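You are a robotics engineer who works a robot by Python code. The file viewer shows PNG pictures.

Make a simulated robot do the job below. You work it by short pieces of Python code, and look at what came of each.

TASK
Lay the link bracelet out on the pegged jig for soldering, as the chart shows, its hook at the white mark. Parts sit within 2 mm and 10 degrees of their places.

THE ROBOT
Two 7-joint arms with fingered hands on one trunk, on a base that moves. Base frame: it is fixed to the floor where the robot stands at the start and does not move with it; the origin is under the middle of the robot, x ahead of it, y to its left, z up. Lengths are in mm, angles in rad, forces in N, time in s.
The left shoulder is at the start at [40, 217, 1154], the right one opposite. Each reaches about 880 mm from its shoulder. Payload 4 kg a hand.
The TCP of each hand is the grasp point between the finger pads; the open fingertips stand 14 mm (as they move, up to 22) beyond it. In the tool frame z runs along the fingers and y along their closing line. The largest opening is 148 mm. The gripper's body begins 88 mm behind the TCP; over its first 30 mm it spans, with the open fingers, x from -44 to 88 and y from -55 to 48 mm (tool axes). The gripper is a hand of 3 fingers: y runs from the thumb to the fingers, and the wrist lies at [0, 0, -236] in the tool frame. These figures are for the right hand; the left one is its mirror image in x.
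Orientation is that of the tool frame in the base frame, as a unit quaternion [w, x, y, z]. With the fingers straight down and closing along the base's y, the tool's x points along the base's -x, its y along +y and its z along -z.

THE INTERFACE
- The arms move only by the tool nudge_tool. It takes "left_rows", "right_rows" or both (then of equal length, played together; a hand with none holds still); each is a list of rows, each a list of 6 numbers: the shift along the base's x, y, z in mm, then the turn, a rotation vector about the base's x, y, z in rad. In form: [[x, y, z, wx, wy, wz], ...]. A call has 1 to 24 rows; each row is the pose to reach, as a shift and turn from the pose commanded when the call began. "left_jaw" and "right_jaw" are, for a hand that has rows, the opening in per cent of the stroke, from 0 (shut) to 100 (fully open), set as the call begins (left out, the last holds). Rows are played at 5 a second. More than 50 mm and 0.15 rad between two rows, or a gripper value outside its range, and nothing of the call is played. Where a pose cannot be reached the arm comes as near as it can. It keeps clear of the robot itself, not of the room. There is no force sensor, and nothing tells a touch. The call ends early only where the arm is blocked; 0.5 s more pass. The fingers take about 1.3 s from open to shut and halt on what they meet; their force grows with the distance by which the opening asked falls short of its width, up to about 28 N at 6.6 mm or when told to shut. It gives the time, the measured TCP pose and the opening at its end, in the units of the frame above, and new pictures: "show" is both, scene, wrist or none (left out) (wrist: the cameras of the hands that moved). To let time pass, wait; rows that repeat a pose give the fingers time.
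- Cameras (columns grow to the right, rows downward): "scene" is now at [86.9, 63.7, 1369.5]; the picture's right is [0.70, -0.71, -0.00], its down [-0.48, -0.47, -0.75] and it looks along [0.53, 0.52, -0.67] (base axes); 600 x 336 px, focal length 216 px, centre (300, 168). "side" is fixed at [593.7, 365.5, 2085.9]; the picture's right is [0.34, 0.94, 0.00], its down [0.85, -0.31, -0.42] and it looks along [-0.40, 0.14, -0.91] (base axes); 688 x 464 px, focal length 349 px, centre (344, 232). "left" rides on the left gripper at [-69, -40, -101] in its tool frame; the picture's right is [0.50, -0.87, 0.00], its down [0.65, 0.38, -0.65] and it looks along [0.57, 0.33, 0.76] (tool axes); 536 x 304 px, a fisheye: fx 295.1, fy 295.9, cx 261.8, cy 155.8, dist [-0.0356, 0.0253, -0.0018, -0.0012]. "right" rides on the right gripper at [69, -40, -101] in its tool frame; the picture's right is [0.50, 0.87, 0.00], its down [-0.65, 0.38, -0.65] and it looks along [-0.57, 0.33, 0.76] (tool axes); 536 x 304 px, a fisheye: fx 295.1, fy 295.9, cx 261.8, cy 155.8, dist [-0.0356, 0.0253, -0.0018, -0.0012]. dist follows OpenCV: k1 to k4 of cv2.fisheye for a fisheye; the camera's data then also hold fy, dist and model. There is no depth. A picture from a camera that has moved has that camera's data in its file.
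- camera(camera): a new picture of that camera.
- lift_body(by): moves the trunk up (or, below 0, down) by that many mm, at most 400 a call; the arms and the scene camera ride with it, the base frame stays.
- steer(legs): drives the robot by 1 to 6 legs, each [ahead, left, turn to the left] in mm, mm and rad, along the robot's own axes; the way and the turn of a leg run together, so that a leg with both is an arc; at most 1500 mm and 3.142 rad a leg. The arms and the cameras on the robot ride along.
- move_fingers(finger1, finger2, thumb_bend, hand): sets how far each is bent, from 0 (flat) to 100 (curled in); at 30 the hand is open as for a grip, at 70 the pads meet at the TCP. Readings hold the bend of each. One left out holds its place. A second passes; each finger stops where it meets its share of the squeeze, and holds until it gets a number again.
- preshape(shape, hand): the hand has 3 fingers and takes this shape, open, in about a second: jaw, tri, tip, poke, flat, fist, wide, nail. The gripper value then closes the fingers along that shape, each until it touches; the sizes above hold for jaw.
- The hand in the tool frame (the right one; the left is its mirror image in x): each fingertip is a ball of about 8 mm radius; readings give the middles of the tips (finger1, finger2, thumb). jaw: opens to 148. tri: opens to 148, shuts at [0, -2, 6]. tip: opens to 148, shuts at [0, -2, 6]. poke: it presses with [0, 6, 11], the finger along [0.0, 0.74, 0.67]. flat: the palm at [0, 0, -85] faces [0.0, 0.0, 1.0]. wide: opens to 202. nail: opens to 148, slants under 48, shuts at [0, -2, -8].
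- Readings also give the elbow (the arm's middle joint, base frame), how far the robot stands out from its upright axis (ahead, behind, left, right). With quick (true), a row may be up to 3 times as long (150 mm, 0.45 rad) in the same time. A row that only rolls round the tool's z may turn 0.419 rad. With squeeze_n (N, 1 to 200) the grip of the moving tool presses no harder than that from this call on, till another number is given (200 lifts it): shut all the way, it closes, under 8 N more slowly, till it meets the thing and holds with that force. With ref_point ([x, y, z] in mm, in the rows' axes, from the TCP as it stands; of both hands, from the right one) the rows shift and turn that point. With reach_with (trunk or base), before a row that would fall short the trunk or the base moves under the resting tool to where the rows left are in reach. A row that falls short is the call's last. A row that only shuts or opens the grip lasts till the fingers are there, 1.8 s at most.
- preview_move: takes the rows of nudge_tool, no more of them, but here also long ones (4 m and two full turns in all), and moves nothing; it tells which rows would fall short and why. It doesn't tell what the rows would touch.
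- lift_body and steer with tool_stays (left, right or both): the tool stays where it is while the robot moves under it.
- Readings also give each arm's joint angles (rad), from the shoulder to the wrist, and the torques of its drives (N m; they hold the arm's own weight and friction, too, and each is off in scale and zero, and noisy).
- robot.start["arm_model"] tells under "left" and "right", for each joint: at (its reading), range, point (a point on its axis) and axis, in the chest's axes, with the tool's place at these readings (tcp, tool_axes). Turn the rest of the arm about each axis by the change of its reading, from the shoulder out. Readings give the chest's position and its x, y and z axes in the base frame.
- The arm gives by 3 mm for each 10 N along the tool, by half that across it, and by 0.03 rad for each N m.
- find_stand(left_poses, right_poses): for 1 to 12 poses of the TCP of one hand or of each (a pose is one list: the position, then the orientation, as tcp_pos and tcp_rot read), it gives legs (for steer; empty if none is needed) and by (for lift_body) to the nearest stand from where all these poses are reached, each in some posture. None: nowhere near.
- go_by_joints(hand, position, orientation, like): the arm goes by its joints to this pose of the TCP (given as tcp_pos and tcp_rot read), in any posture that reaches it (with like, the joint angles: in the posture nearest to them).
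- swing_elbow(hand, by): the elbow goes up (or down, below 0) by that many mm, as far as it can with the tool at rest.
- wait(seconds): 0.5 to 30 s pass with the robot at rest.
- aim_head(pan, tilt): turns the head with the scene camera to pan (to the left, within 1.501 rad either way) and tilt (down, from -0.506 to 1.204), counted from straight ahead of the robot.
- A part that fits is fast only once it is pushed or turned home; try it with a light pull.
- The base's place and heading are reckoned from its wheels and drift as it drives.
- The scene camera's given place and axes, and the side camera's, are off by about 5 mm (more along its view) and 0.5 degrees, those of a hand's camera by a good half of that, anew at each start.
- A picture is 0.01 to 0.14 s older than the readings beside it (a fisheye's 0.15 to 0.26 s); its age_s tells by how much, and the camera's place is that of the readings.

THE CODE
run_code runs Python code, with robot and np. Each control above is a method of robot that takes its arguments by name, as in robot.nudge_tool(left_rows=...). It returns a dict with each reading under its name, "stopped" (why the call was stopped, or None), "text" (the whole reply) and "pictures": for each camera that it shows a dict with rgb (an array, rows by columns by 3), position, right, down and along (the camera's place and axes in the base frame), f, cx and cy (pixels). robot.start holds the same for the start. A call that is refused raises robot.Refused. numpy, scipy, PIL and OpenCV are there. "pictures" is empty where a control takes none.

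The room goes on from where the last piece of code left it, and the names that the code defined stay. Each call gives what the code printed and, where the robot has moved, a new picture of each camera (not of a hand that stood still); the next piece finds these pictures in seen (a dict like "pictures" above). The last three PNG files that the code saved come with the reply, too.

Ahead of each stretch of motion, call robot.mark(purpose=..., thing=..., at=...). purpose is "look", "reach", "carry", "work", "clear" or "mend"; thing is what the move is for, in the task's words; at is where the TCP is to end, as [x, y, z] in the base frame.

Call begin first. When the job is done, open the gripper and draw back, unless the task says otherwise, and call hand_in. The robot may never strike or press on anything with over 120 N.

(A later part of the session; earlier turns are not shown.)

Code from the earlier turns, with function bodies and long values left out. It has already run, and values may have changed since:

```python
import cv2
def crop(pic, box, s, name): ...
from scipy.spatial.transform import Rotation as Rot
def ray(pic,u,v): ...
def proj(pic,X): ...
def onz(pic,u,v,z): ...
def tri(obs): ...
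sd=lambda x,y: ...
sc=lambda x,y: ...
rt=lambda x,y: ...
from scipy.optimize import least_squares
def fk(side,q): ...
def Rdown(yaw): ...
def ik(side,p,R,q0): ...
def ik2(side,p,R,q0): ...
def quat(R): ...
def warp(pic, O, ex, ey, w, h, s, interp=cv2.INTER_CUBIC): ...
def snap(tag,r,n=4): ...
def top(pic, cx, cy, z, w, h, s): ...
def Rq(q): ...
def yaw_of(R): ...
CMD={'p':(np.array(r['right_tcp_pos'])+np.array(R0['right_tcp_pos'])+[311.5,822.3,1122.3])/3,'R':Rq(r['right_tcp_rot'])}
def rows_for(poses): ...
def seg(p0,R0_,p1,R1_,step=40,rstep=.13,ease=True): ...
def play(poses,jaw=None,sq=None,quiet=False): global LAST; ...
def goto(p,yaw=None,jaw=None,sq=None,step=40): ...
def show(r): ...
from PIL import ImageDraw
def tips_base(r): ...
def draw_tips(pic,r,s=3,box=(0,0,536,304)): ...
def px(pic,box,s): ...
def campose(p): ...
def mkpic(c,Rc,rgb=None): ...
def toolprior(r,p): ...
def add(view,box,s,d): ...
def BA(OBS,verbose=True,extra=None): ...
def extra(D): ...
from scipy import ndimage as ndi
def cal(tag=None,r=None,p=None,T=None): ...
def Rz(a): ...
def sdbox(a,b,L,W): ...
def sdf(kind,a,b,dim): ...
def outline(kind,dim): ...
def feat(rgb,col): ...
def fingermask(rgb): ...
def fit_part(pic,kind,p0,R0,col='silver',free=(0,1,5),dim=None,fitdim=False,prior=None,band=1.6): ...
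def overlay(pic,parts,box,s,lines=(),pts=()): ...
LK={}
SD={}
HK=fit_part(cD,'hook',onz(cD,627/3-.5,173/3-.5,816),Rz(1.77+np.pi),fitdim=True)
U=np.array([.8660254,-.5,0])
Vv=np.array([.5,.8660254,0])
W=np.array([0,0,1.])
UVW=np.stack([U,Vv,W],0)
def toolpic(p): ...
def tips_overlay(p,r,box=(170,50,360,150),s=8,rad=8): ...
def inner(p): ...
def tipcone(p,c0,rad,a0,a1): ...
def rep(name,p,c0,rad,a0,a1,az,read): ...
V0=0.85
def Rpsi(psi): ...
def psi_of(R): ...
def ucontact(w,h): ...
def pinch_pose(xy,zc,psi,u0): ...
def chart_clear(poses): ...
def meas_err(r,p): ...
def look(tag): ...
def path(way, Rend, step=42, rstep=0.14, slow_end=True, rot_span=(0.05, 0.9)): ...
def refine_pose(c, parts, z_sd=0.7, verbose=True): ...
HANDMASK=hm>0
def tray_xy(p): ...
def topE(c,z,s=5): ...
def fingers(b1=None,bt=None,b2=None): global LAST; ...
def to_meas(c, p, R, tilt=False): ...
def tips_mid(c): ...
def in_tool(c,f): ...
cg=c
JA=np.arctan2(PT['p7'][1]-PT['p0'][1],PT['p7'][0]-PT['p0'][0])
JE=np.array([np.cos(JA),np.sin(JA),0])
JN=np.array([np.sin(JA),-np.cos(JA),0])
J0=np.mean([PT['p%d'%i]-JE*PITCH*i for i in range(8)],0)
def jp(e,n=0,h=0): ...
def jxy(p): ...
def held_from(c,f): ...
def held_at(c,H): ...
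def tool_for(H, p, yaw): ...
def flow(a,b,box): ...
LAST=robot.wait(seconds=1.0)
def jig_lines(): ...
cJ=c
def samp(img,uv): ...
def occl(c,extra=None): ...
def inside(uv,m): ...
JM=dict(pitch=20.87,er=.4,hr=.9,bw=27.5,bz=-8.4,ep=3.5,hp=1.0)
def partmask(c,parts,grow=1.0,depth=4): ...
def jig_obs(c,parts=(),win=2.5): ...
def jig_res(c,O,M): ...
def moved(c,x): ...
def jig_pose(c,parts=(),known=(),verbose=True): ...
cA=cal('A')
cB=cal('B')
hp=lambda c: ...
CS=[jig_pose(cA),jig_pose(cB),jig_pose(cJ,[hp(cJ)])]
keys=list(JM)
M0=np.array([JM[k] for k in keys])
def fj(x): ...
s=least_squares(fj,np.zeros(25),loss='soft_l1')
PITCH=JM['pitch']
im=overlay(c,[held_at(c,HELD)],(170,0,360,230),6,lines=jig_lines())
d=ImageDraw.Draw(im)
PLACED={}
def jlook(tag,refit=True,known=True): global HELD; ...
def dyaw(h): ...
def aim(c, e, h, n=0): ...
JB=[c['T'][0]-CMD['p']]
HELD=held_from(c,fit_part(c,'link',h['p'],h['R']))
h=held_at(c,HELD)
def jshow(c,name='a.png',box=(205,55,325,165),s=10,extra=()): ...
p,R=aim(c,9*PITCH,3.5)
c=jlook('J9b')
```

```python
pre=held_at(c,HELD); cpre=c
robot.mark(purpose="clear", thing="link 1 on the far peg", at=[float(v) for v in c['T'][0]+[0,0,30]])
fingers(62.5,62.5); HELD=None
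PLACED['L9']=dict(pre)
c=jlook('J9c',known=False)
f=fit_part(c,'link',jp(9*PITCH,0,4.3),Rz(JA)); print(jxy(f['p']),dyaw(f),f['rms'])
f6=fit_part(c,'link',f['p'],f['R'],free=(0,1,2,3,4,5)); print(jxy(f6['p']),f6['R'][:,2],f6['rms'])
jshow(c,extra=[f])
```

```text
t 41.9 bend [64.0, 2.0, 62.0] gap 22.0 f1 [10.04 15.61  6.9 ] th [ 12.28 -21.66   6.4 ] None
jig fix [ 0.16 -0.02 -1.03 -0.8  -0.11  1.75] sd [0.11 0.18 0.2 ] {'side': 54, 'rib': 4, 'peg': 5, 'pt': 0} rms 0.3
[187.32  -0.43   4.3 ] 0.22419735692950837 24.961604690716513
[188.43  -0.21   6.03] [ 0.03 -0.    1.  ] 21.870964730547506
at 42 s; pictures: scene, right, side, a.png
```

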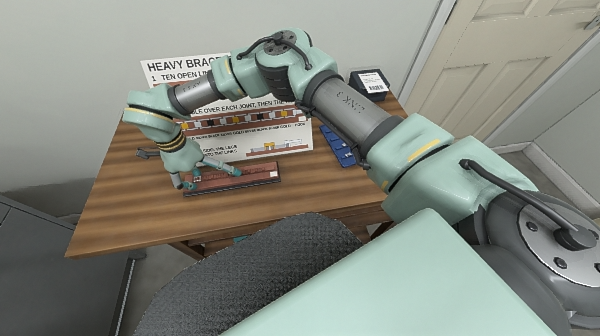

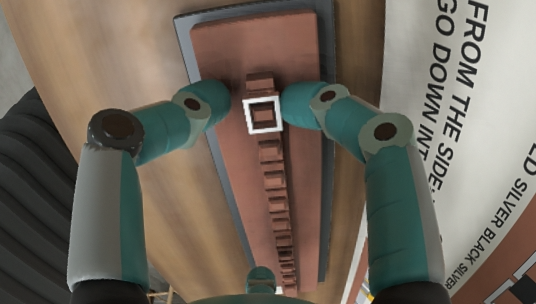

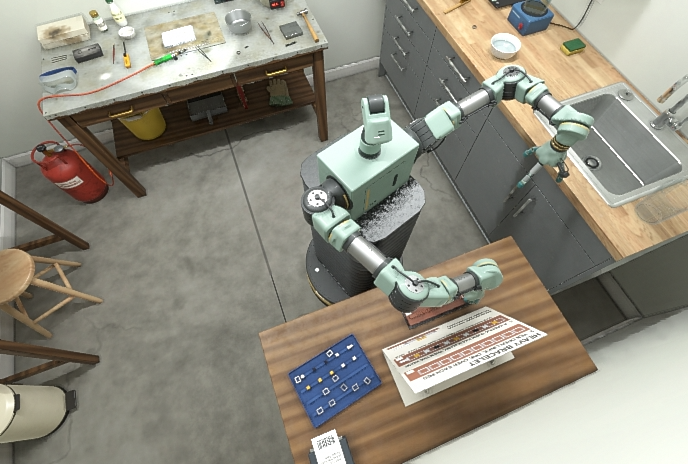

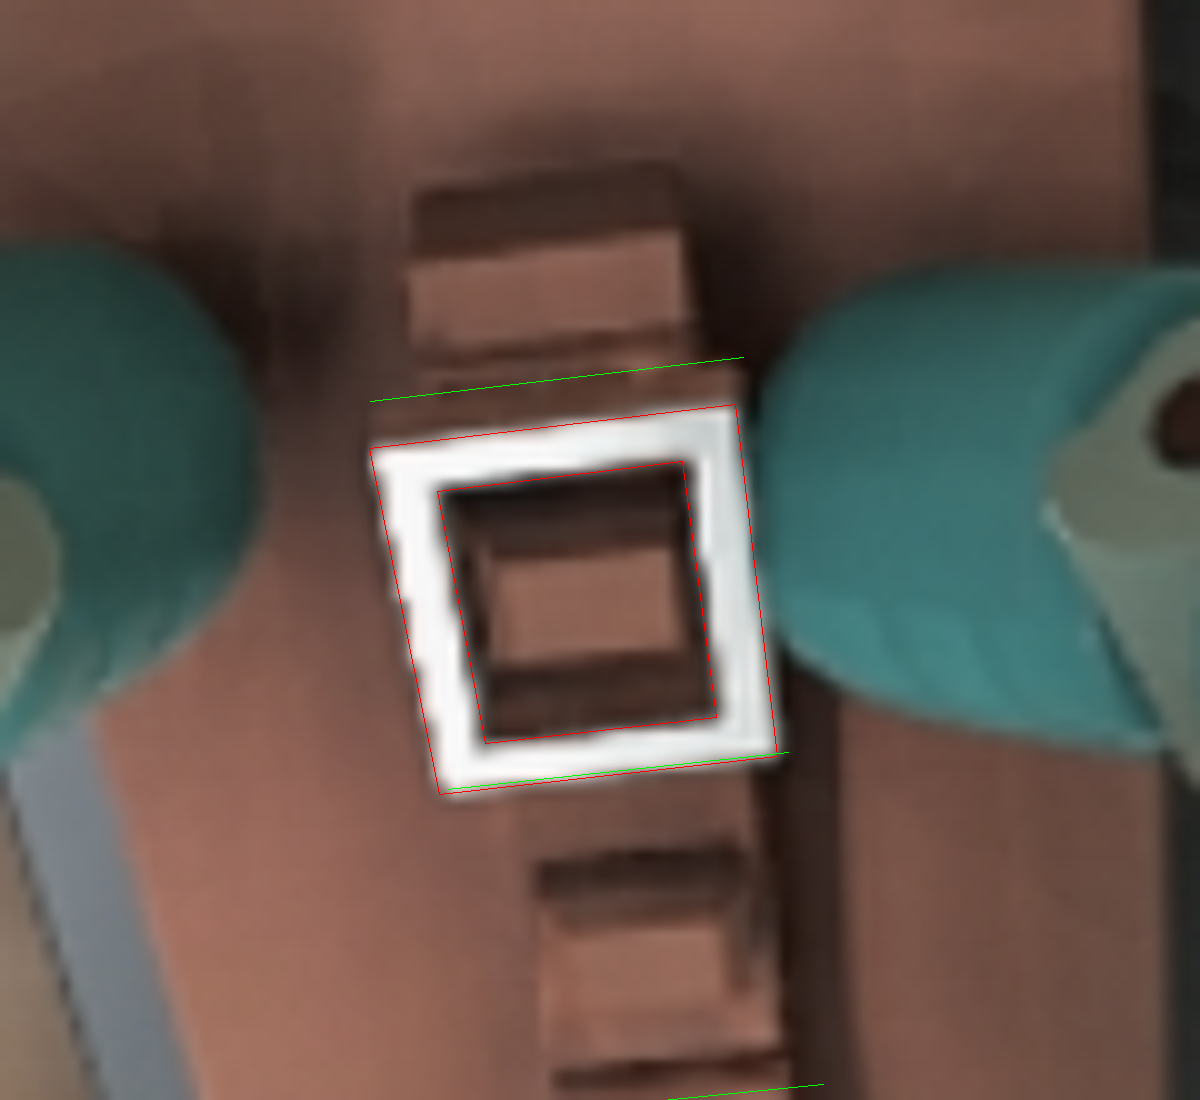

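```python
PLACED['L9']=f; del LK['L5']
p=CMD['p'].copy(); R=CMD['R']; v=R@Vv
r=play([(p+2.5*v+[0,0,.5],R),(p+2.5*v+[0,0,5],R),(p+2.5*v+[0,0,16],R),(p+2.5*v+[0,-8,28],R)]); print(r['right_bend'],np.array(r['right_fingertips'])@UVW.T)
c1=c
c=jlook('J9d',known=False)
f2=fit_part(c,'link',f['p'],f['R']); print(jxy(f2['p']),dyaw(f2),f2['rms'])
X,res=tri([(c1,*proj(c1,f['p'])[0]),(c,*proj(c,f2['p'])[0])]); print('triangulated',jxy(X),res)
jshow(c,box=(205,15,325,125),extra=[f2])
```

```text
t 43.4 tcp [431.6, 881.9, 863.0] err [ 0.72 -2.17  1.19] rot err(mrad) [-2. -1. -5.] gap 26.5 stopped None
[60.0, 2.0, 62.0] [[  12.31   21.89    9.3 ]
 [-111.56    0.02  -13.7 ]
 [  11.45  -19.83    5.9 ]]
jig fix [ 1.18 -1.62 -0.78  2.05 -0.31  3.89] sd [0.19 0.16 0.25] {'side': 54, 'rib': 7, 'peg': 8, 'pt': 0} rms 0.28
[187.42  -0.37   4.3 ] 0.15346210226036305 29.544890185856595
triangulated [187.63  -0.36   4.77] [0.0, 0.0]
at 43 s; pictures: scene, right, side, a.png
```

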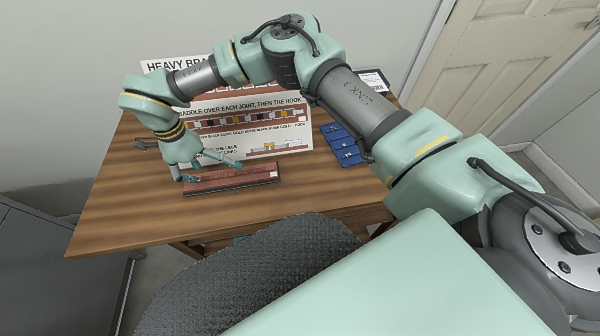

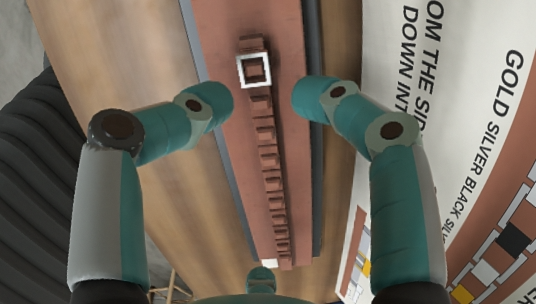

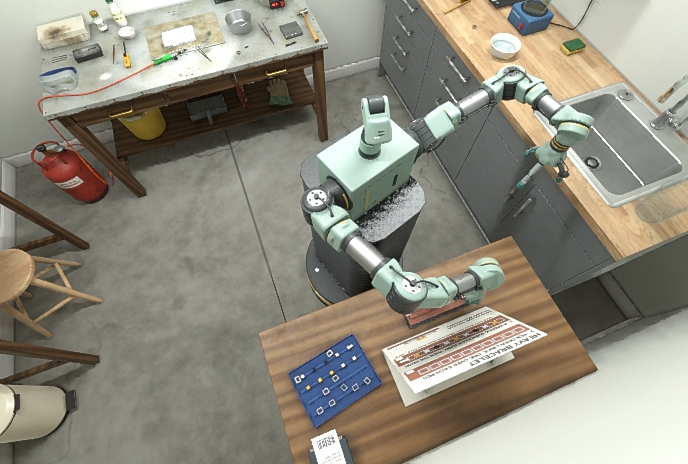

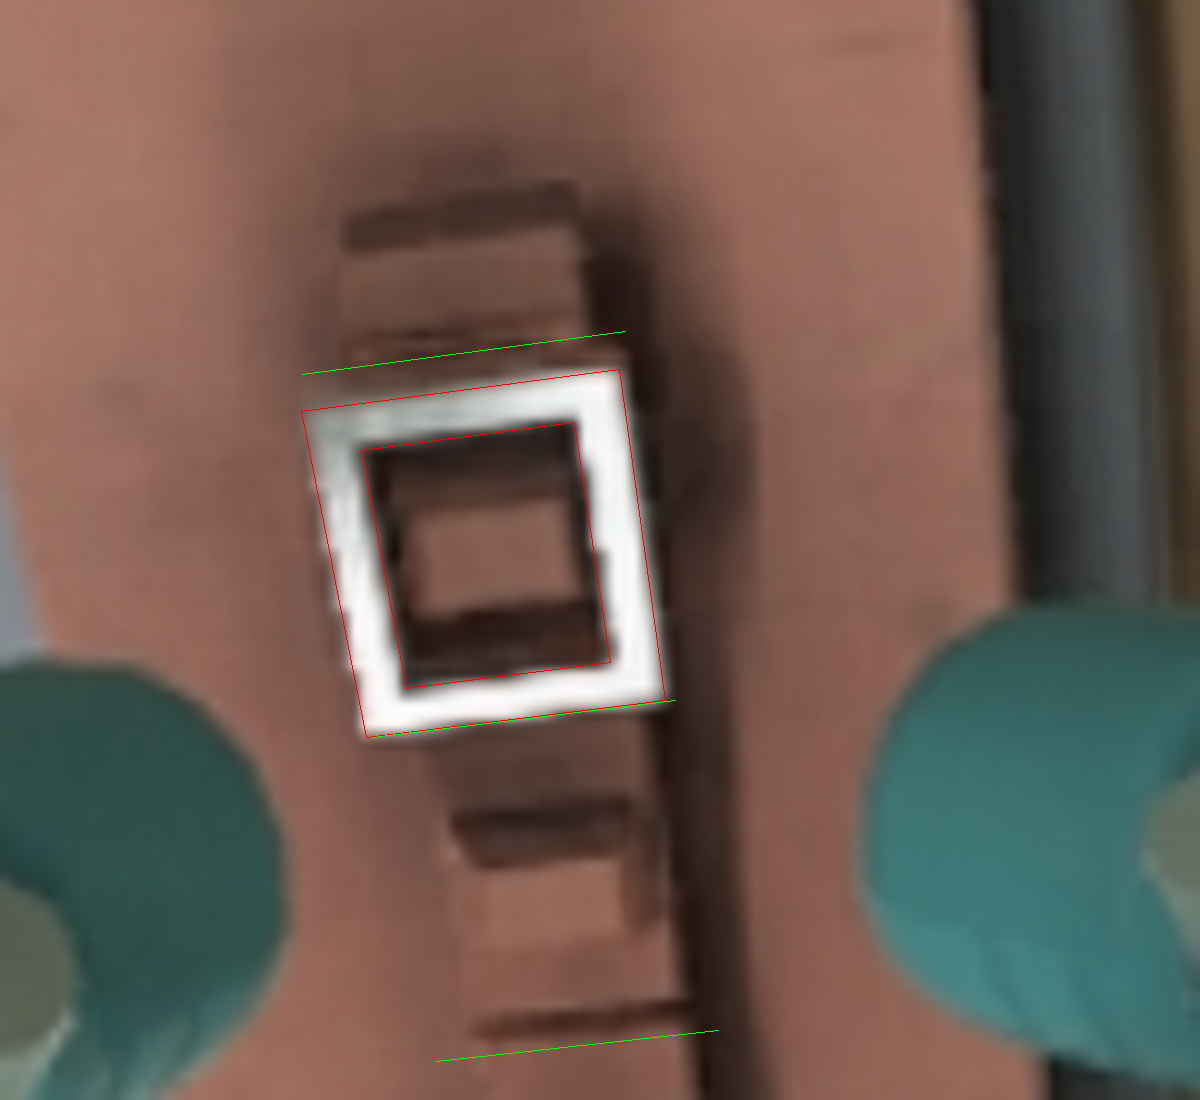

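```python
HL=4.7
PLACED['L9']=dict(f2,p=X)
TB=[np.array([-.5,-2.0,2.6])]
def known_tray(skip=()):
    return [q for k,q in LK.items() if k not in skip and k!='L8']+[q for k,q in SD.items() if k not in skip and k in('S1','S2','S3','G1')]+([HK] if (HK is not None and 'H' not in skip) else [])
def tlook(tag,q=None,skip=(),free=(0,1,5)):
    c=look(tag); t,R=c['T']; c.update(cal(p=c,T=((t+2*(CMD['p']+TB[0]))/3,R)))
    c=refine_pose(c,known_tray(skip),z_sd=.8); TB[0]=c['T'][0]-CMD['p']
    f=None
    if q is not None:
        f=fit_part(c,q['kind'],q['p'],q['R'],col=q.get('col','silver'),free=free); f['col']=q.get('col','silver')
        a,b=in_tool(c,f); print('part',f['p'],'moved',f['p']-q['p'],'in tool',a,round(b,1),'rms',round(f['rms'],1),'true-cmd',TB[0])
    return c,f
def grasp_pose(f,psi,u0=11.3,w0=8.5,v0=V0):
    R=Rpsi(psi); return f['p']-R@(u0*U+v0*Vv+w0*W),R
def near_psi(f,ref,quarter=False):
    a=f['yaw']+(np.pi/2 if quarter else 0); return ref+(a-ref+np.pi/2)%np.pi-np.pi/2
def to_tray(q,psi,what,u0=11.3,w0=8.5,up=20,sq=None):
    pg,Rg=grasp_pose(q,psi,u0,w0)
    robot.mark(purpose="reach", thing=what, at=[float(v) for v in pg])
    way=[]
    if CMD['p'][1]>560:
        if CMD['p'][2]<850: way+=[CMD['p']+[0,0,28]]
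        way+=[[CMD['p'][0]+4,CMD['p'][1]-45,868]] if CMD['p'][1]>640 else []
        if pg[0]>455: way+=[[450,505,868]]
    d=pg[:2]-(way[-1][:2] if way else CMD['p'][:2]); d=d/np.linalg.norm(d)*min(25,np.linalg.norm(d)/2)
    way+=[pg+[-d[0],-d[1],up+20],pg+[0,0,up+8]-TB[0],pg+[0,0,up]-TB[0]]
    ps=path(way,Rg); cl=chart_clear(ps+[(pg,Rg)]); print(len(ps),'rows, chart clear',round(cl)); assert cl>10
    return play(ps,sq=sq)
q=LK['L2']; to_tray(q,q['yaw'],"link 2 in the tray",sq=4)
c,f=tlook('L2h',q); print(LAST['right_bend'],np.array(LAST['right_fingertips'])@UVW.T)
overlay(c,[f],(180,40,340,150),8).save('a.png')
```

```text
15 rows, chart clear 24
t 47.4 tcp [588.4, 409.9, 838.5] err [ 1.28  1.2  -0.3 ] rot err(mrad) [-10.   3.  -2.] gap 28.1 stopped None
pose fix [-0.65  2.37  0.37  0.34  0.63  3.83] n 6 rms px 0.17
part [585.22 417.94 812.9 ] moved [0.04 0.   0.  ] in tool [ 8.36  0.52 28.01] 0.3 rms 15.2 true-cmd [-0.62  1.18  2.17]
[59.0, 2.0, 62.0] [[  13.37   22.84    9.3 ]
 [-111.56    0.02  -13.7 ]
 [  11.45  -19.83    5.9 ]]
at 47 s; pictures: scene, right, side, a.png
```

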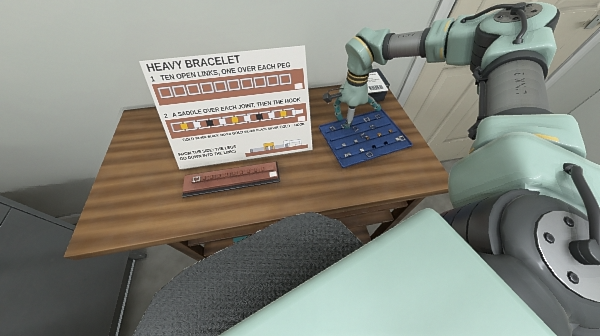

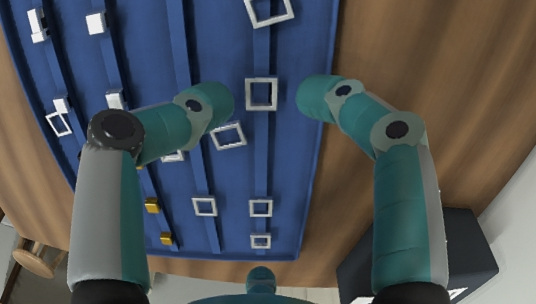

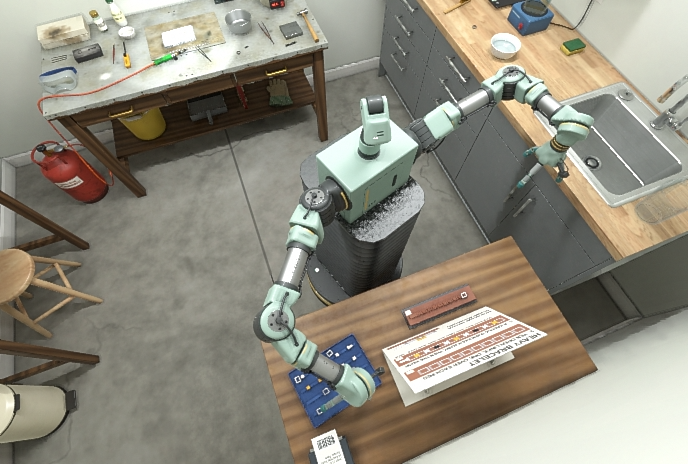

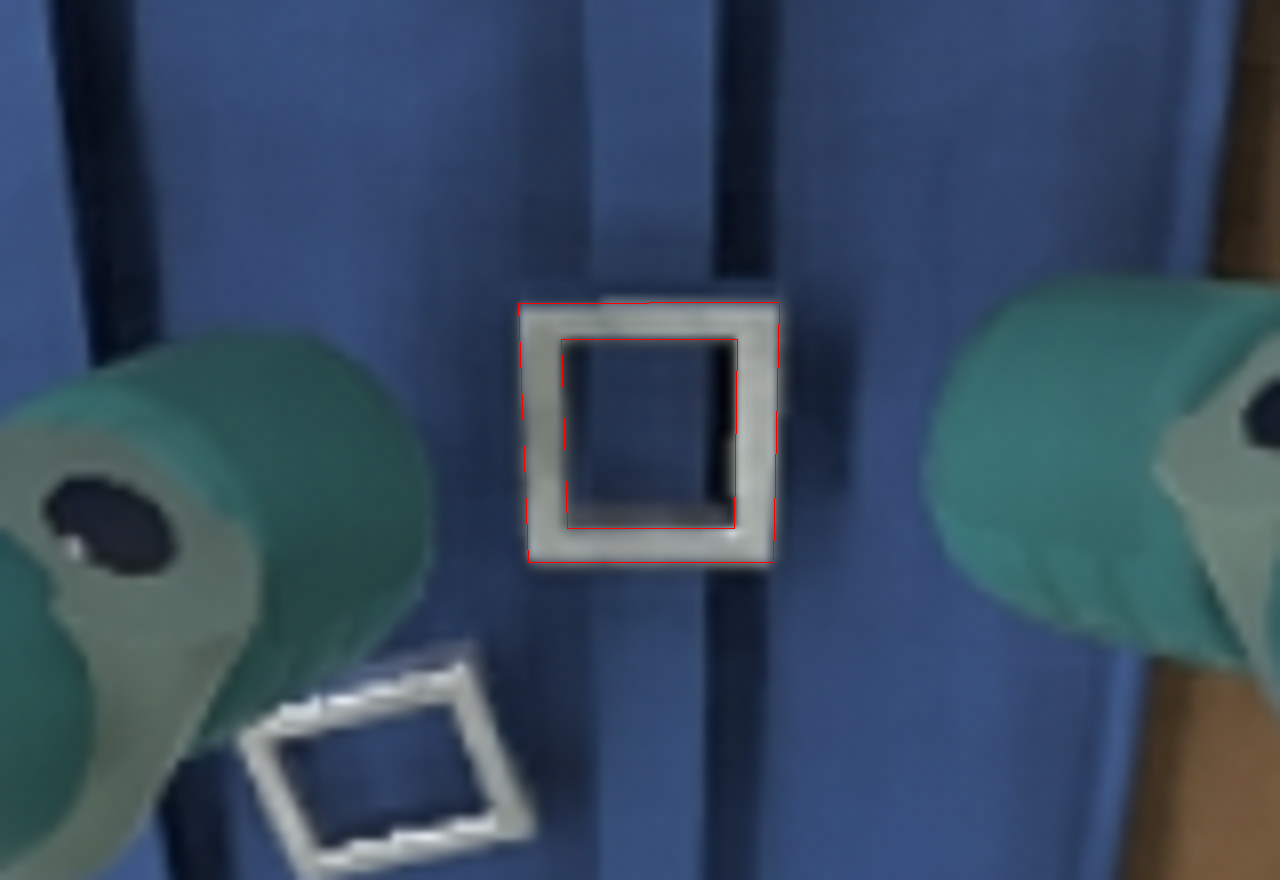

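```python
c0=c
fingers(62.5,62.5)
c,f=tlook('L2h2',q)
def tipsvis(c):
    out=[]
    for c0,rad,a0,a1,az in (((212,102),22,-45,100,-np.pi/2),((311,100),22,95,250,np.pi/6)):
        x=c['rgb'].astype(float); g=(x[...,1]-x[...,0]>12)&(x[...,1]>x[...,2]-10); g=ndi.binary_opening(g,iterations=2)[80:125]
        if az<0: cols=np.where(g[:,190:262].any(0))[0]+190; e=cols.max(); cx=e-22
        else: cols=np.where(g[:,262:330].any(0))[0]+262; e=cols.min(); cx=e+22
        rows=np.where(g[:,e+(-2 if az<0 else 2)])[0]+80; out.append((int(e),float(rows.mean())))
    return out
print(tipsvis(c0),tipsvis(c),tipsvis(cg))
overlay(c,[f],(180,40,340,150),8).save('a.png')
```

```text
t 48.3 bend [59.0, 2.0, 62.0] gap 28.1 f1 [13.37 22.84  9.3 ] th [ 11.45 -19.83   5.9 ] None
pose fix [-0.35  0.63  0.08 -0.49  0.73  3.22] n 6 rms px 0.11
part [585.25 417.91 812.9 ] moved [ 0.07 -0.03  0.  ] in tool [ 7.61  0.42 27.78] -0.1 rms 13.6 true-cmd [-0.65  1.91  1.93]
[(233, 104.0), (297, 97.0)] [(233, 104.0), (297, 97.0)] [(237, 104.5), (285, 105.0)]
at 48 s; pictures: scene, side, a.png
```

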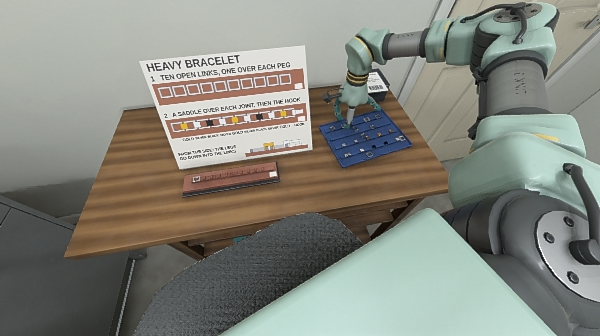

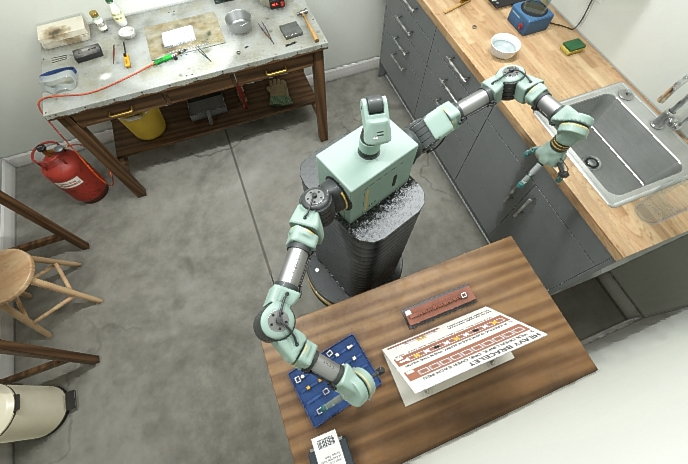

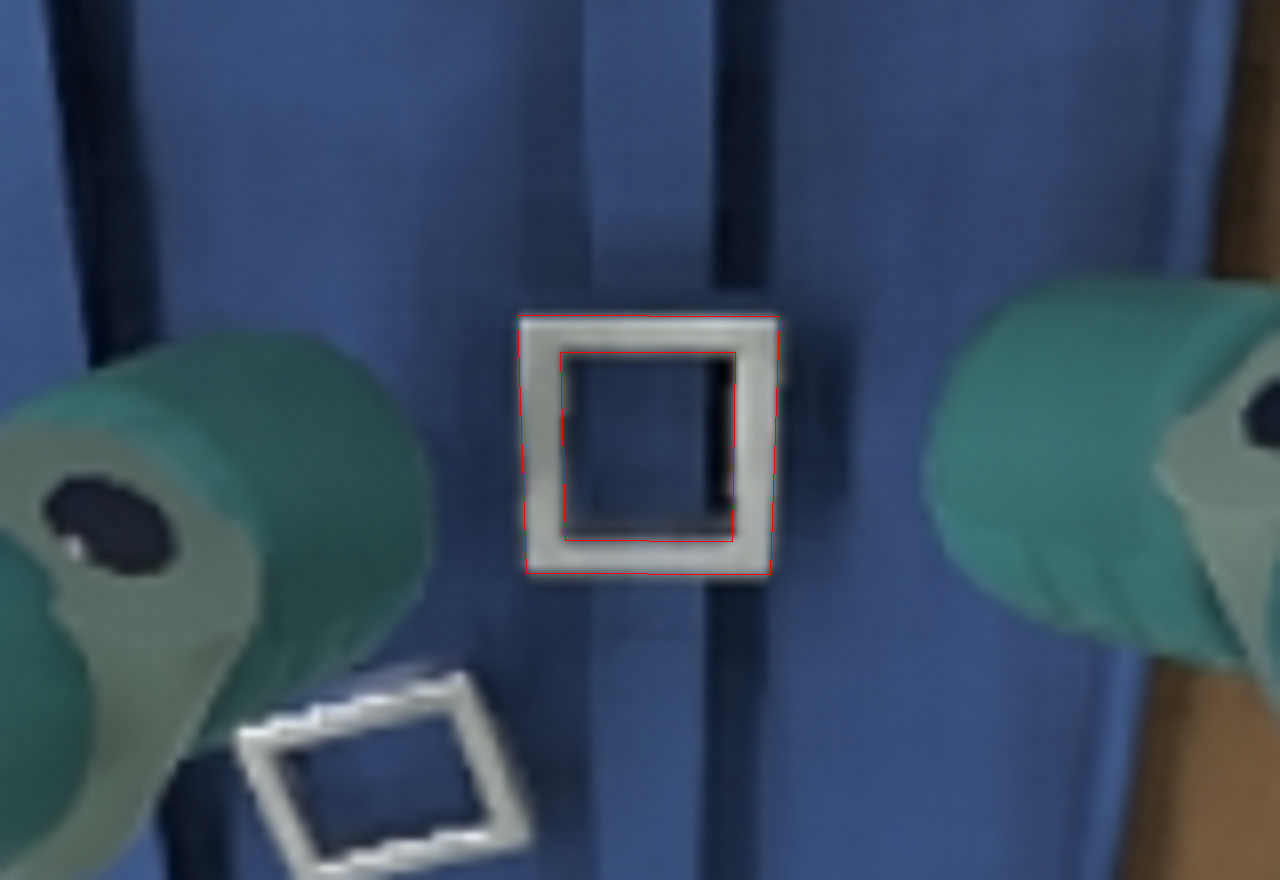

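```python
fingers(63.5,63)
c,f=tlook('L2h3',q); print(tipsvis(c))
overlay(c,[f],(180,40,340,150),8).save('a.png')
```

```text
t 49.2 bend [61.0, 2.0, 63.0] gap 23.5 f1 [11.06 20.24  6.7 ] th [ 10.3  -18.65   6.3 ] None
pose fix [-0.31  0.12  0.26 -0.49  0.63  3.2 ] n 6 rms px 0.11
part [585.25 417.91 812.9 ] moved [ 0.07 -0.03  0.  ] in tool [ 7.64  0.4  27.83] 0.0 rms 12.5 true-cmd [-0.62  1.88  1.98]
[(237, 106.0), (291, 100.5)]
at 49 s; pictures: scene, right, side, a.png
```

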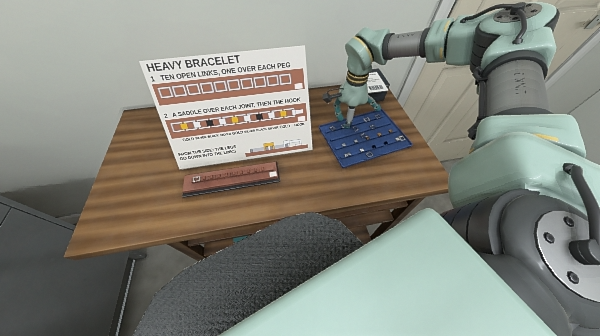

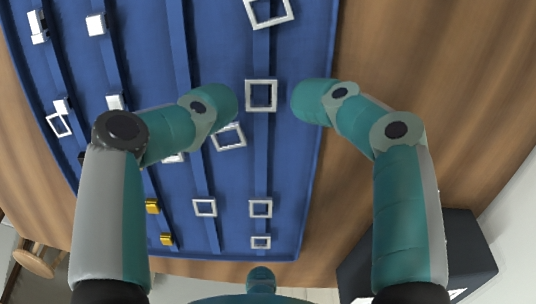

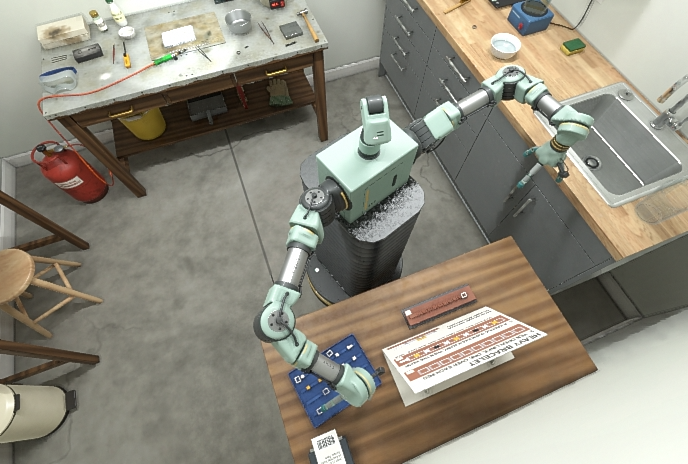

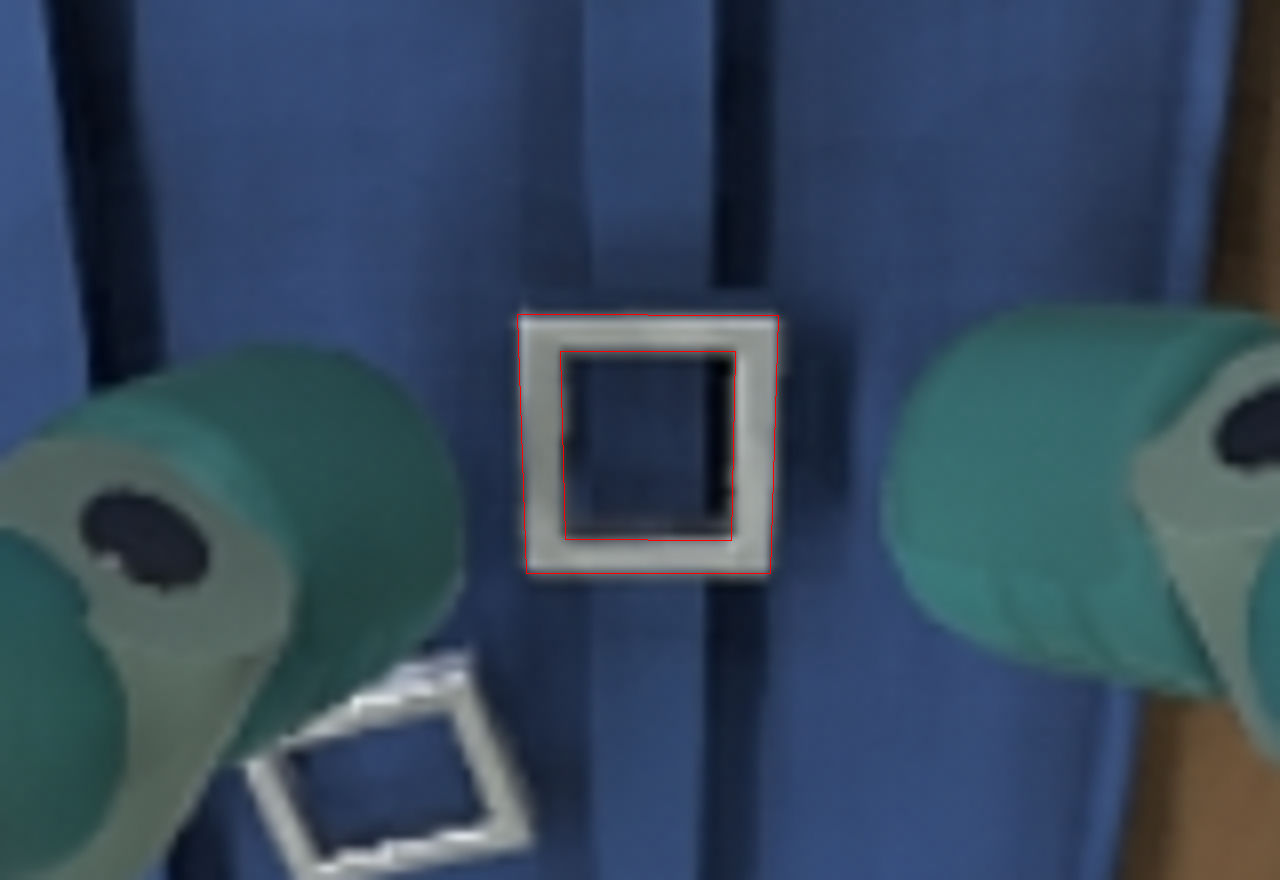

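```python
def descend(c,f,psi,u0=11.3,w0=8.5,v0=V0,dz=-.6,sq=None):
    pg,Rg=grasp_pose(f,psi,u0,w0,v0); p,R=to_meas(c,pg,Rg); p[2]+=dz; H=CMD['p'][2]-p[2]; print('step',p-CMD['p'])
    return play([(p+[0,0,H*.7],R),(p+[0,0,H*.35],R),(p+[0,0,H*.1],R),(p,R)],sq=sq)
descend(c,f,f['yaw'],v0=1.2,sq=12)
c,f=tlook('L2g',f); print(tipsvis(c),LAST['right_bend'],np.array(LAST['right_fingertips'])@UVW.T)
overlay(c,[f],(180,50,340,160),8).save('a.png')
```

```text
step [ -0.14  -3.98 -19.98]
t 50.6 tcp [587.4, 402.3, 818.6] err [ 0.42 -2.42 -0.22] rot err(mrad) [-10.   3.  -2.] gap 21.4 stopped None
pose fix [-0.6  -1.62  1.32  0.26  1.3   4.52] n 4 rms px 0.1
part [585.15 417.91 812.9 ] moved [-0.1  0.   0. ] in tool [14.07  2.17  8.51] -0.1 rms 13.7 true-cmd [-1.08 -0.96  2.69]
[(237, 104.5), (283, 104.5)] [63.0, 2.0, 63.0] [[  10.54   17.75    6.6 ]
 [-111.56    0.02  -13.7 ]
 [  10.3   -18.65    6.3 ]]
at 51 s; pictures: scene, right, side, a.png
```

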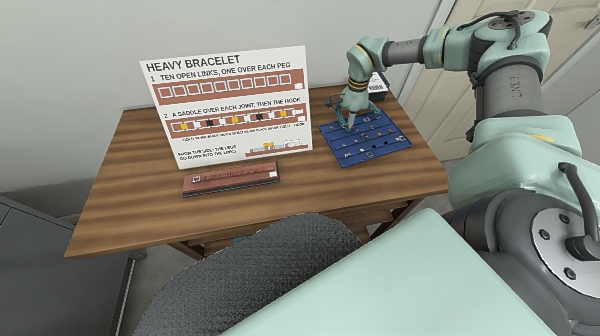

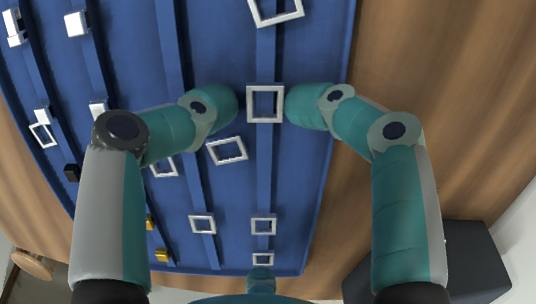

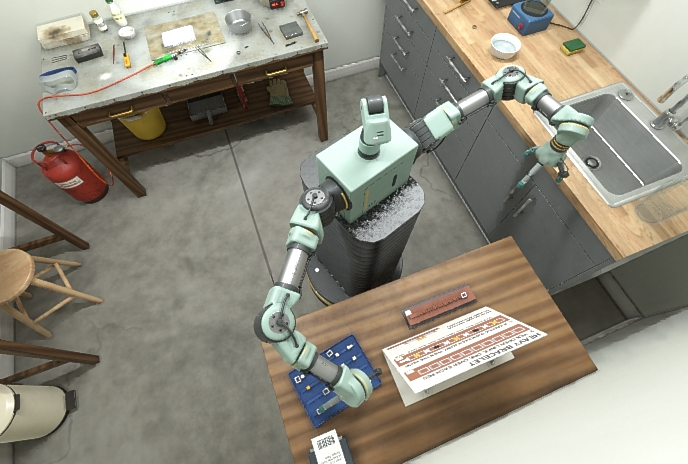

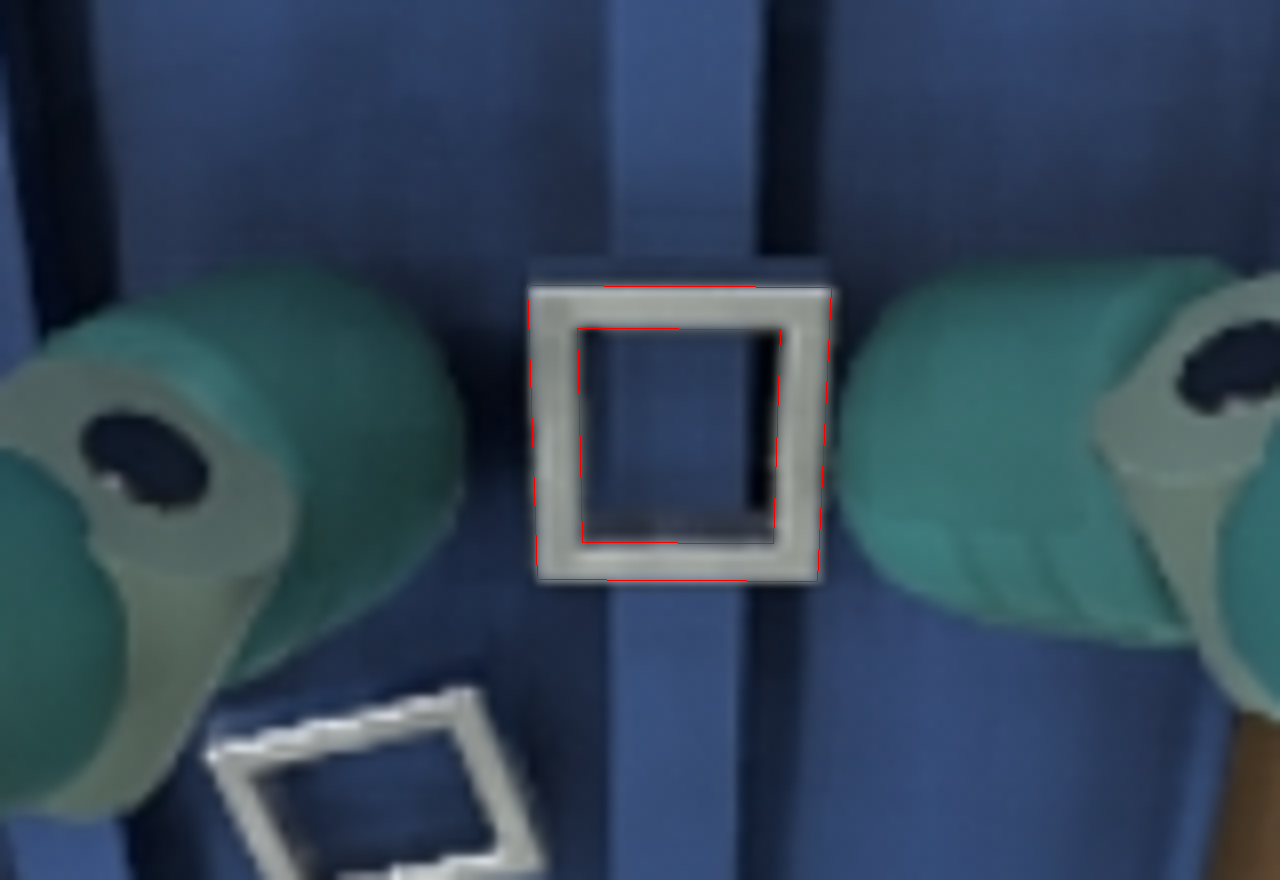

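```python
pg,Rg=grasp_pose(f,f['yaw'],11.5,8.5,.5); p,R=to_meas(c,pg,Rg); print(p-CMD['p'])
play([(p,R)]); c,f=tlook('L2g2',f)
fingers(66.2,66.2)
c,f=tlook('L2c',f,skip=('L2',)); print(tipsvis(c))
overlay(c,[f],(200,60,330,150),8).save('a.png')
```

```text
[ 1.07  2.79 -0.11]
t 51.2 tcp [588.0, 406.7, 820.0] err [-0.05 -0.81  1.29] rot err(mrad) [-10.   3.  -1.] gap 21.4 stopped None
pose fix [-1.26 -0.65  0.36  0.03  0.78  3.8 ] n 4 rms px 0.1
part [585.19 417.88 812.9 ] moved [ 0.03 -0.04  0.  ] in tool [12.02  1.71  8.05] -0.2 rms 13.2 true-cmd [-2.09 -1.68  2.34]
t 52.4 bend [66.0, 2.0, 65.0] gap 12.8 f1 [ 6.53 13.7   6.1 ] th [  7.3  -12.64   6.7 ] None
pose fix [-0.42  0.87  0.7   1.05  1.15  3.06] n 3 rms px 0.08
part [585.42 415.43 812.9 ] moved [ 0.24 -2.45  0.  ] in tool [8.62 1.05 8.2 ] -4.0 rms 17.8 true-cmd [-1.91 -0.67  2.45]
[(248, 112.5), (276, 115.0)]
at 52 s; pictures: scene, right, side, a.png
```

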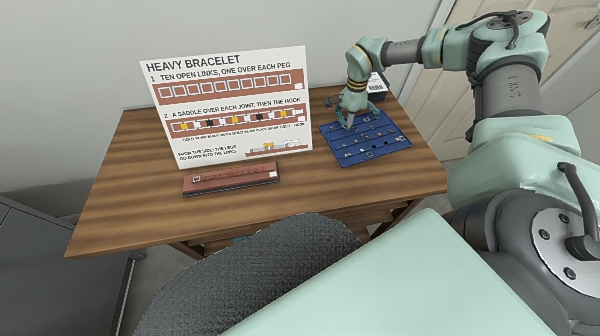

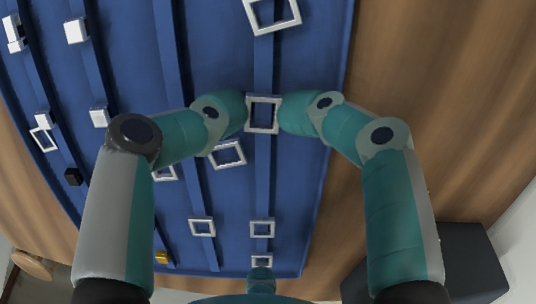

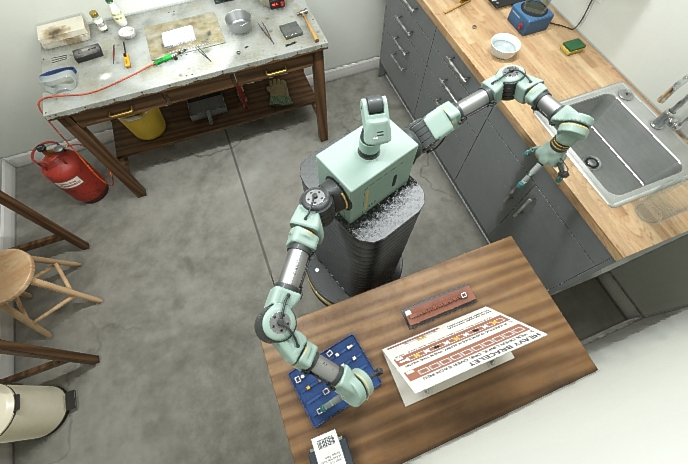

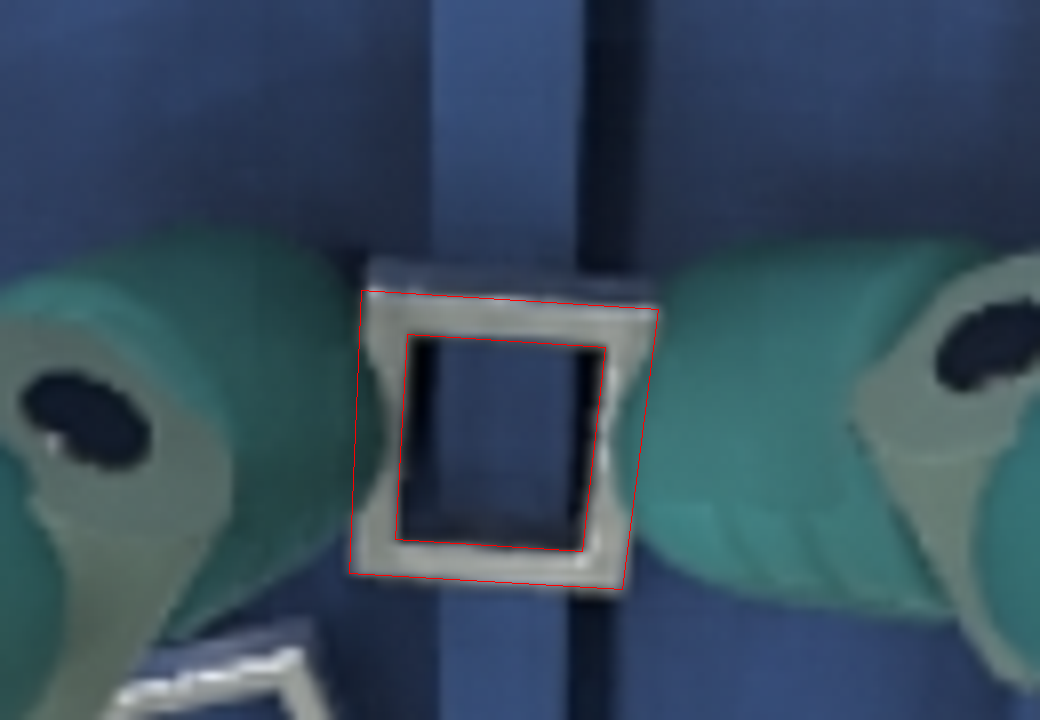

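```python
JN0=np.array([-2.3,-3.3,1.7])
def lift(c,f,what,e,h,dz=(6,14,24),dim=None):
    global HELD
    HELD=held_from(c,f)
    pt,Rt_=tool_for(HELD,jp(e,0,h),JA)
    robot.mark(purpose="carry", thing=what, at=[float(v) for v in pt])
    p=CMD['p'].copy(); R=CMD['R']
    r=play([(p+[0,0,a],R) for a in dz]); c2=look('lift')
    q=held_at(c2,HELD); g=fit_part(c2,q['kind'],q['p'],q['R'],col=q.get('col','silver')); g['col']=q.get('col','silver')
    g6=fit_part(c2,q['kind'],g['p'],g['R'],col=g['col'],free=(0,1,2,3,4,5))
    a,b=in_tool(c2,g); a0=UVW@HELD['p']; print('in hand',a,round(b,1),'before',a0,'rms',round(g['rms'],1),'6dof',in_tool(c2,g6)[0],'normal uv',(UVW@c2['T'][1].T@g6['R'][:,2])[:2],r['right_bend'])
    ok=np.linalg.norm(a-a0)<2.5 and g['rms']<30 and g['con']>.5*f['con']
    if ok: HELD=held_from(c2,g)
    return ok,c2,g
def to_jig(e,h,up=9,Rt=None):
    pt,Rt_=tool_for(HELD,jp(e,0,h),JA) if Rt is None else Rt
    pt=pt-JN0; P0=CMD['p']; way=[]
    d=np.array([450,505])-P0[:2]; way+=[[*(P0[:2]+d/np.linalg.norm(d)*min(20,np.linalg.norm(d)/3)),864]]
    if P0[0]>460: way+=[[450,505,868]]
    way+=[pt+[0,-12,up+22],pt+[0,0,up+14],pt+[0,0,up+8]]
    ps=path(way,Rt_,step=45,rot_span=(.03,.85))+[(pt+[0,0,up+3],Rt_),(pt+[0,0,up],Rt_)]; cl=chart_clear(ps); print(len(ps),'rows, chart clear',round(cl)); assert cl>10
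    JB[0]=JN0.copy()
    return play(ps)
ok,c,g=lift(c,f,"link 2 to peg 9 of the jig",8*PITCH,HL)
if ok:
    del LK['L2']; to_jig(8*PITCH,HL); c=jlook('J8h'); jshow(c,box=(205,35,325,145),s=8)
else: overlay(c,[g],(200,60,330,150),8).save('a.png')
```

```text
t 53.5 tcp [587.6, 404.6, 843.6] err [-0.45 -2.91  0.89] rot err(mrad) [-8.  1. -1.] gap 12.7 stopped None
in hand [8.79 0.89 8.2 ] -1.7 before [8.62 1.05 8.2 ] rms 22.7 6dof [10.26  0.92  5.87] normal uv [-0.01  0.06] [66.0, 2.0, 65.0]
16 rows, chart clear 23
t 57.9 tcp [431.0, 871.5, 842.2] err [-0.79  0.57 -0.6 ] rot err(mrad) [-1.  2. -0.] gap 12.1 stopped None
jig fix [-0.68  0.4  -2.55  1.55  0.55  2.43] sd [0.1  0.15 0.2 ] {'side': 54, 'rib': 5, 'peg': 4, 'pt': 1} rms 0.39
held uvw [8.77 0.96 8.2 ] rms 27.3 | on jig e,n,h [167.53  -0.61  11.15] yaw 1.6 | true-cmd [-2.98 -2.9  -0.85]
at 58 s; pictures: scene, right, side, a.png
```

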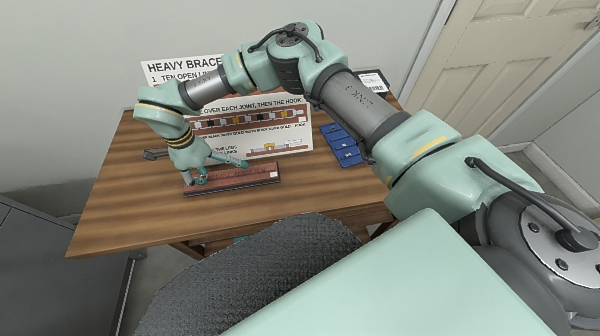

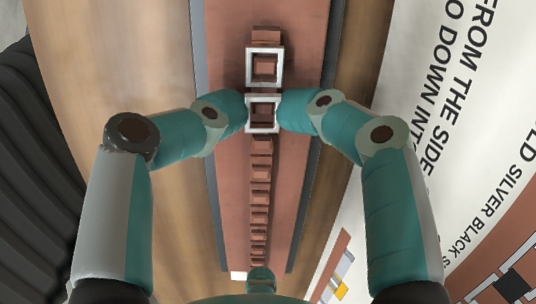

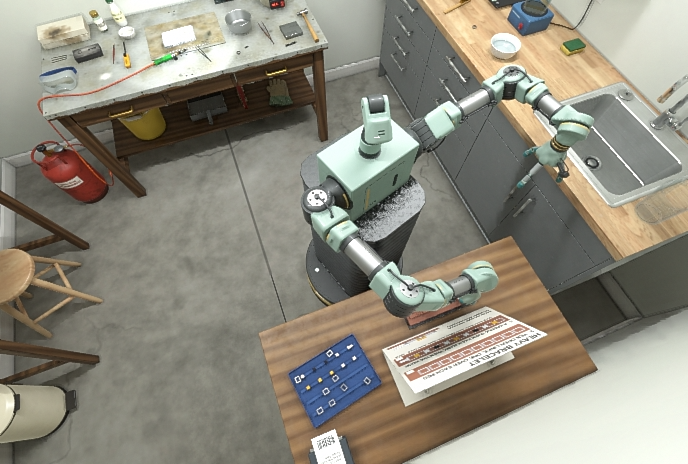

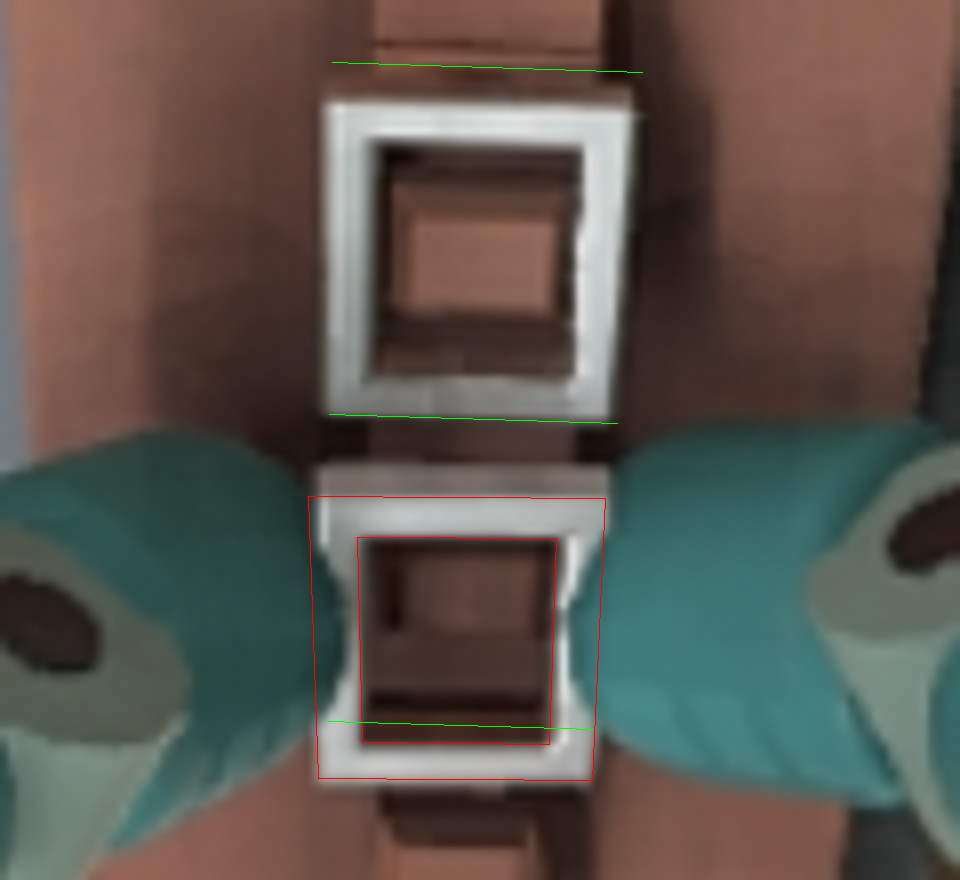

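```python
p,R=aim(c,8*PITCH,HL+2.5); print(p-CMD['p'])
r=play([(p+[0,0,2.5],R),(p,R)]); c=jlook('J8a'); jshow(c,box=(205,35,325,145),s=8)
```

```text
[ 0.38 -0.36 -3.95]
t 58.7 tcp [430.5, 868.0, 840.2] err [-1.67 -2.57  1.35] rot err(mrad) [-4.  2.  1.] gap 12.1 stopped None
jig fix [ 1.27 -1.07  2.22  0.65  0.21  2.91] sd [0.1  0.14 0.18] {'side': 58, 'rib': 5, 'peg': 4, 'pt': 1} rms 0.36
held uvw [8.75 0.96 8.2 ] rms 27.1 | on jig e,n,h [165.99   1.21   9.4 ] yaw 0.2 | true-cmd [-1.71 -3.97  1.37]
at 59 s; pictures: scene, side, a.png
```

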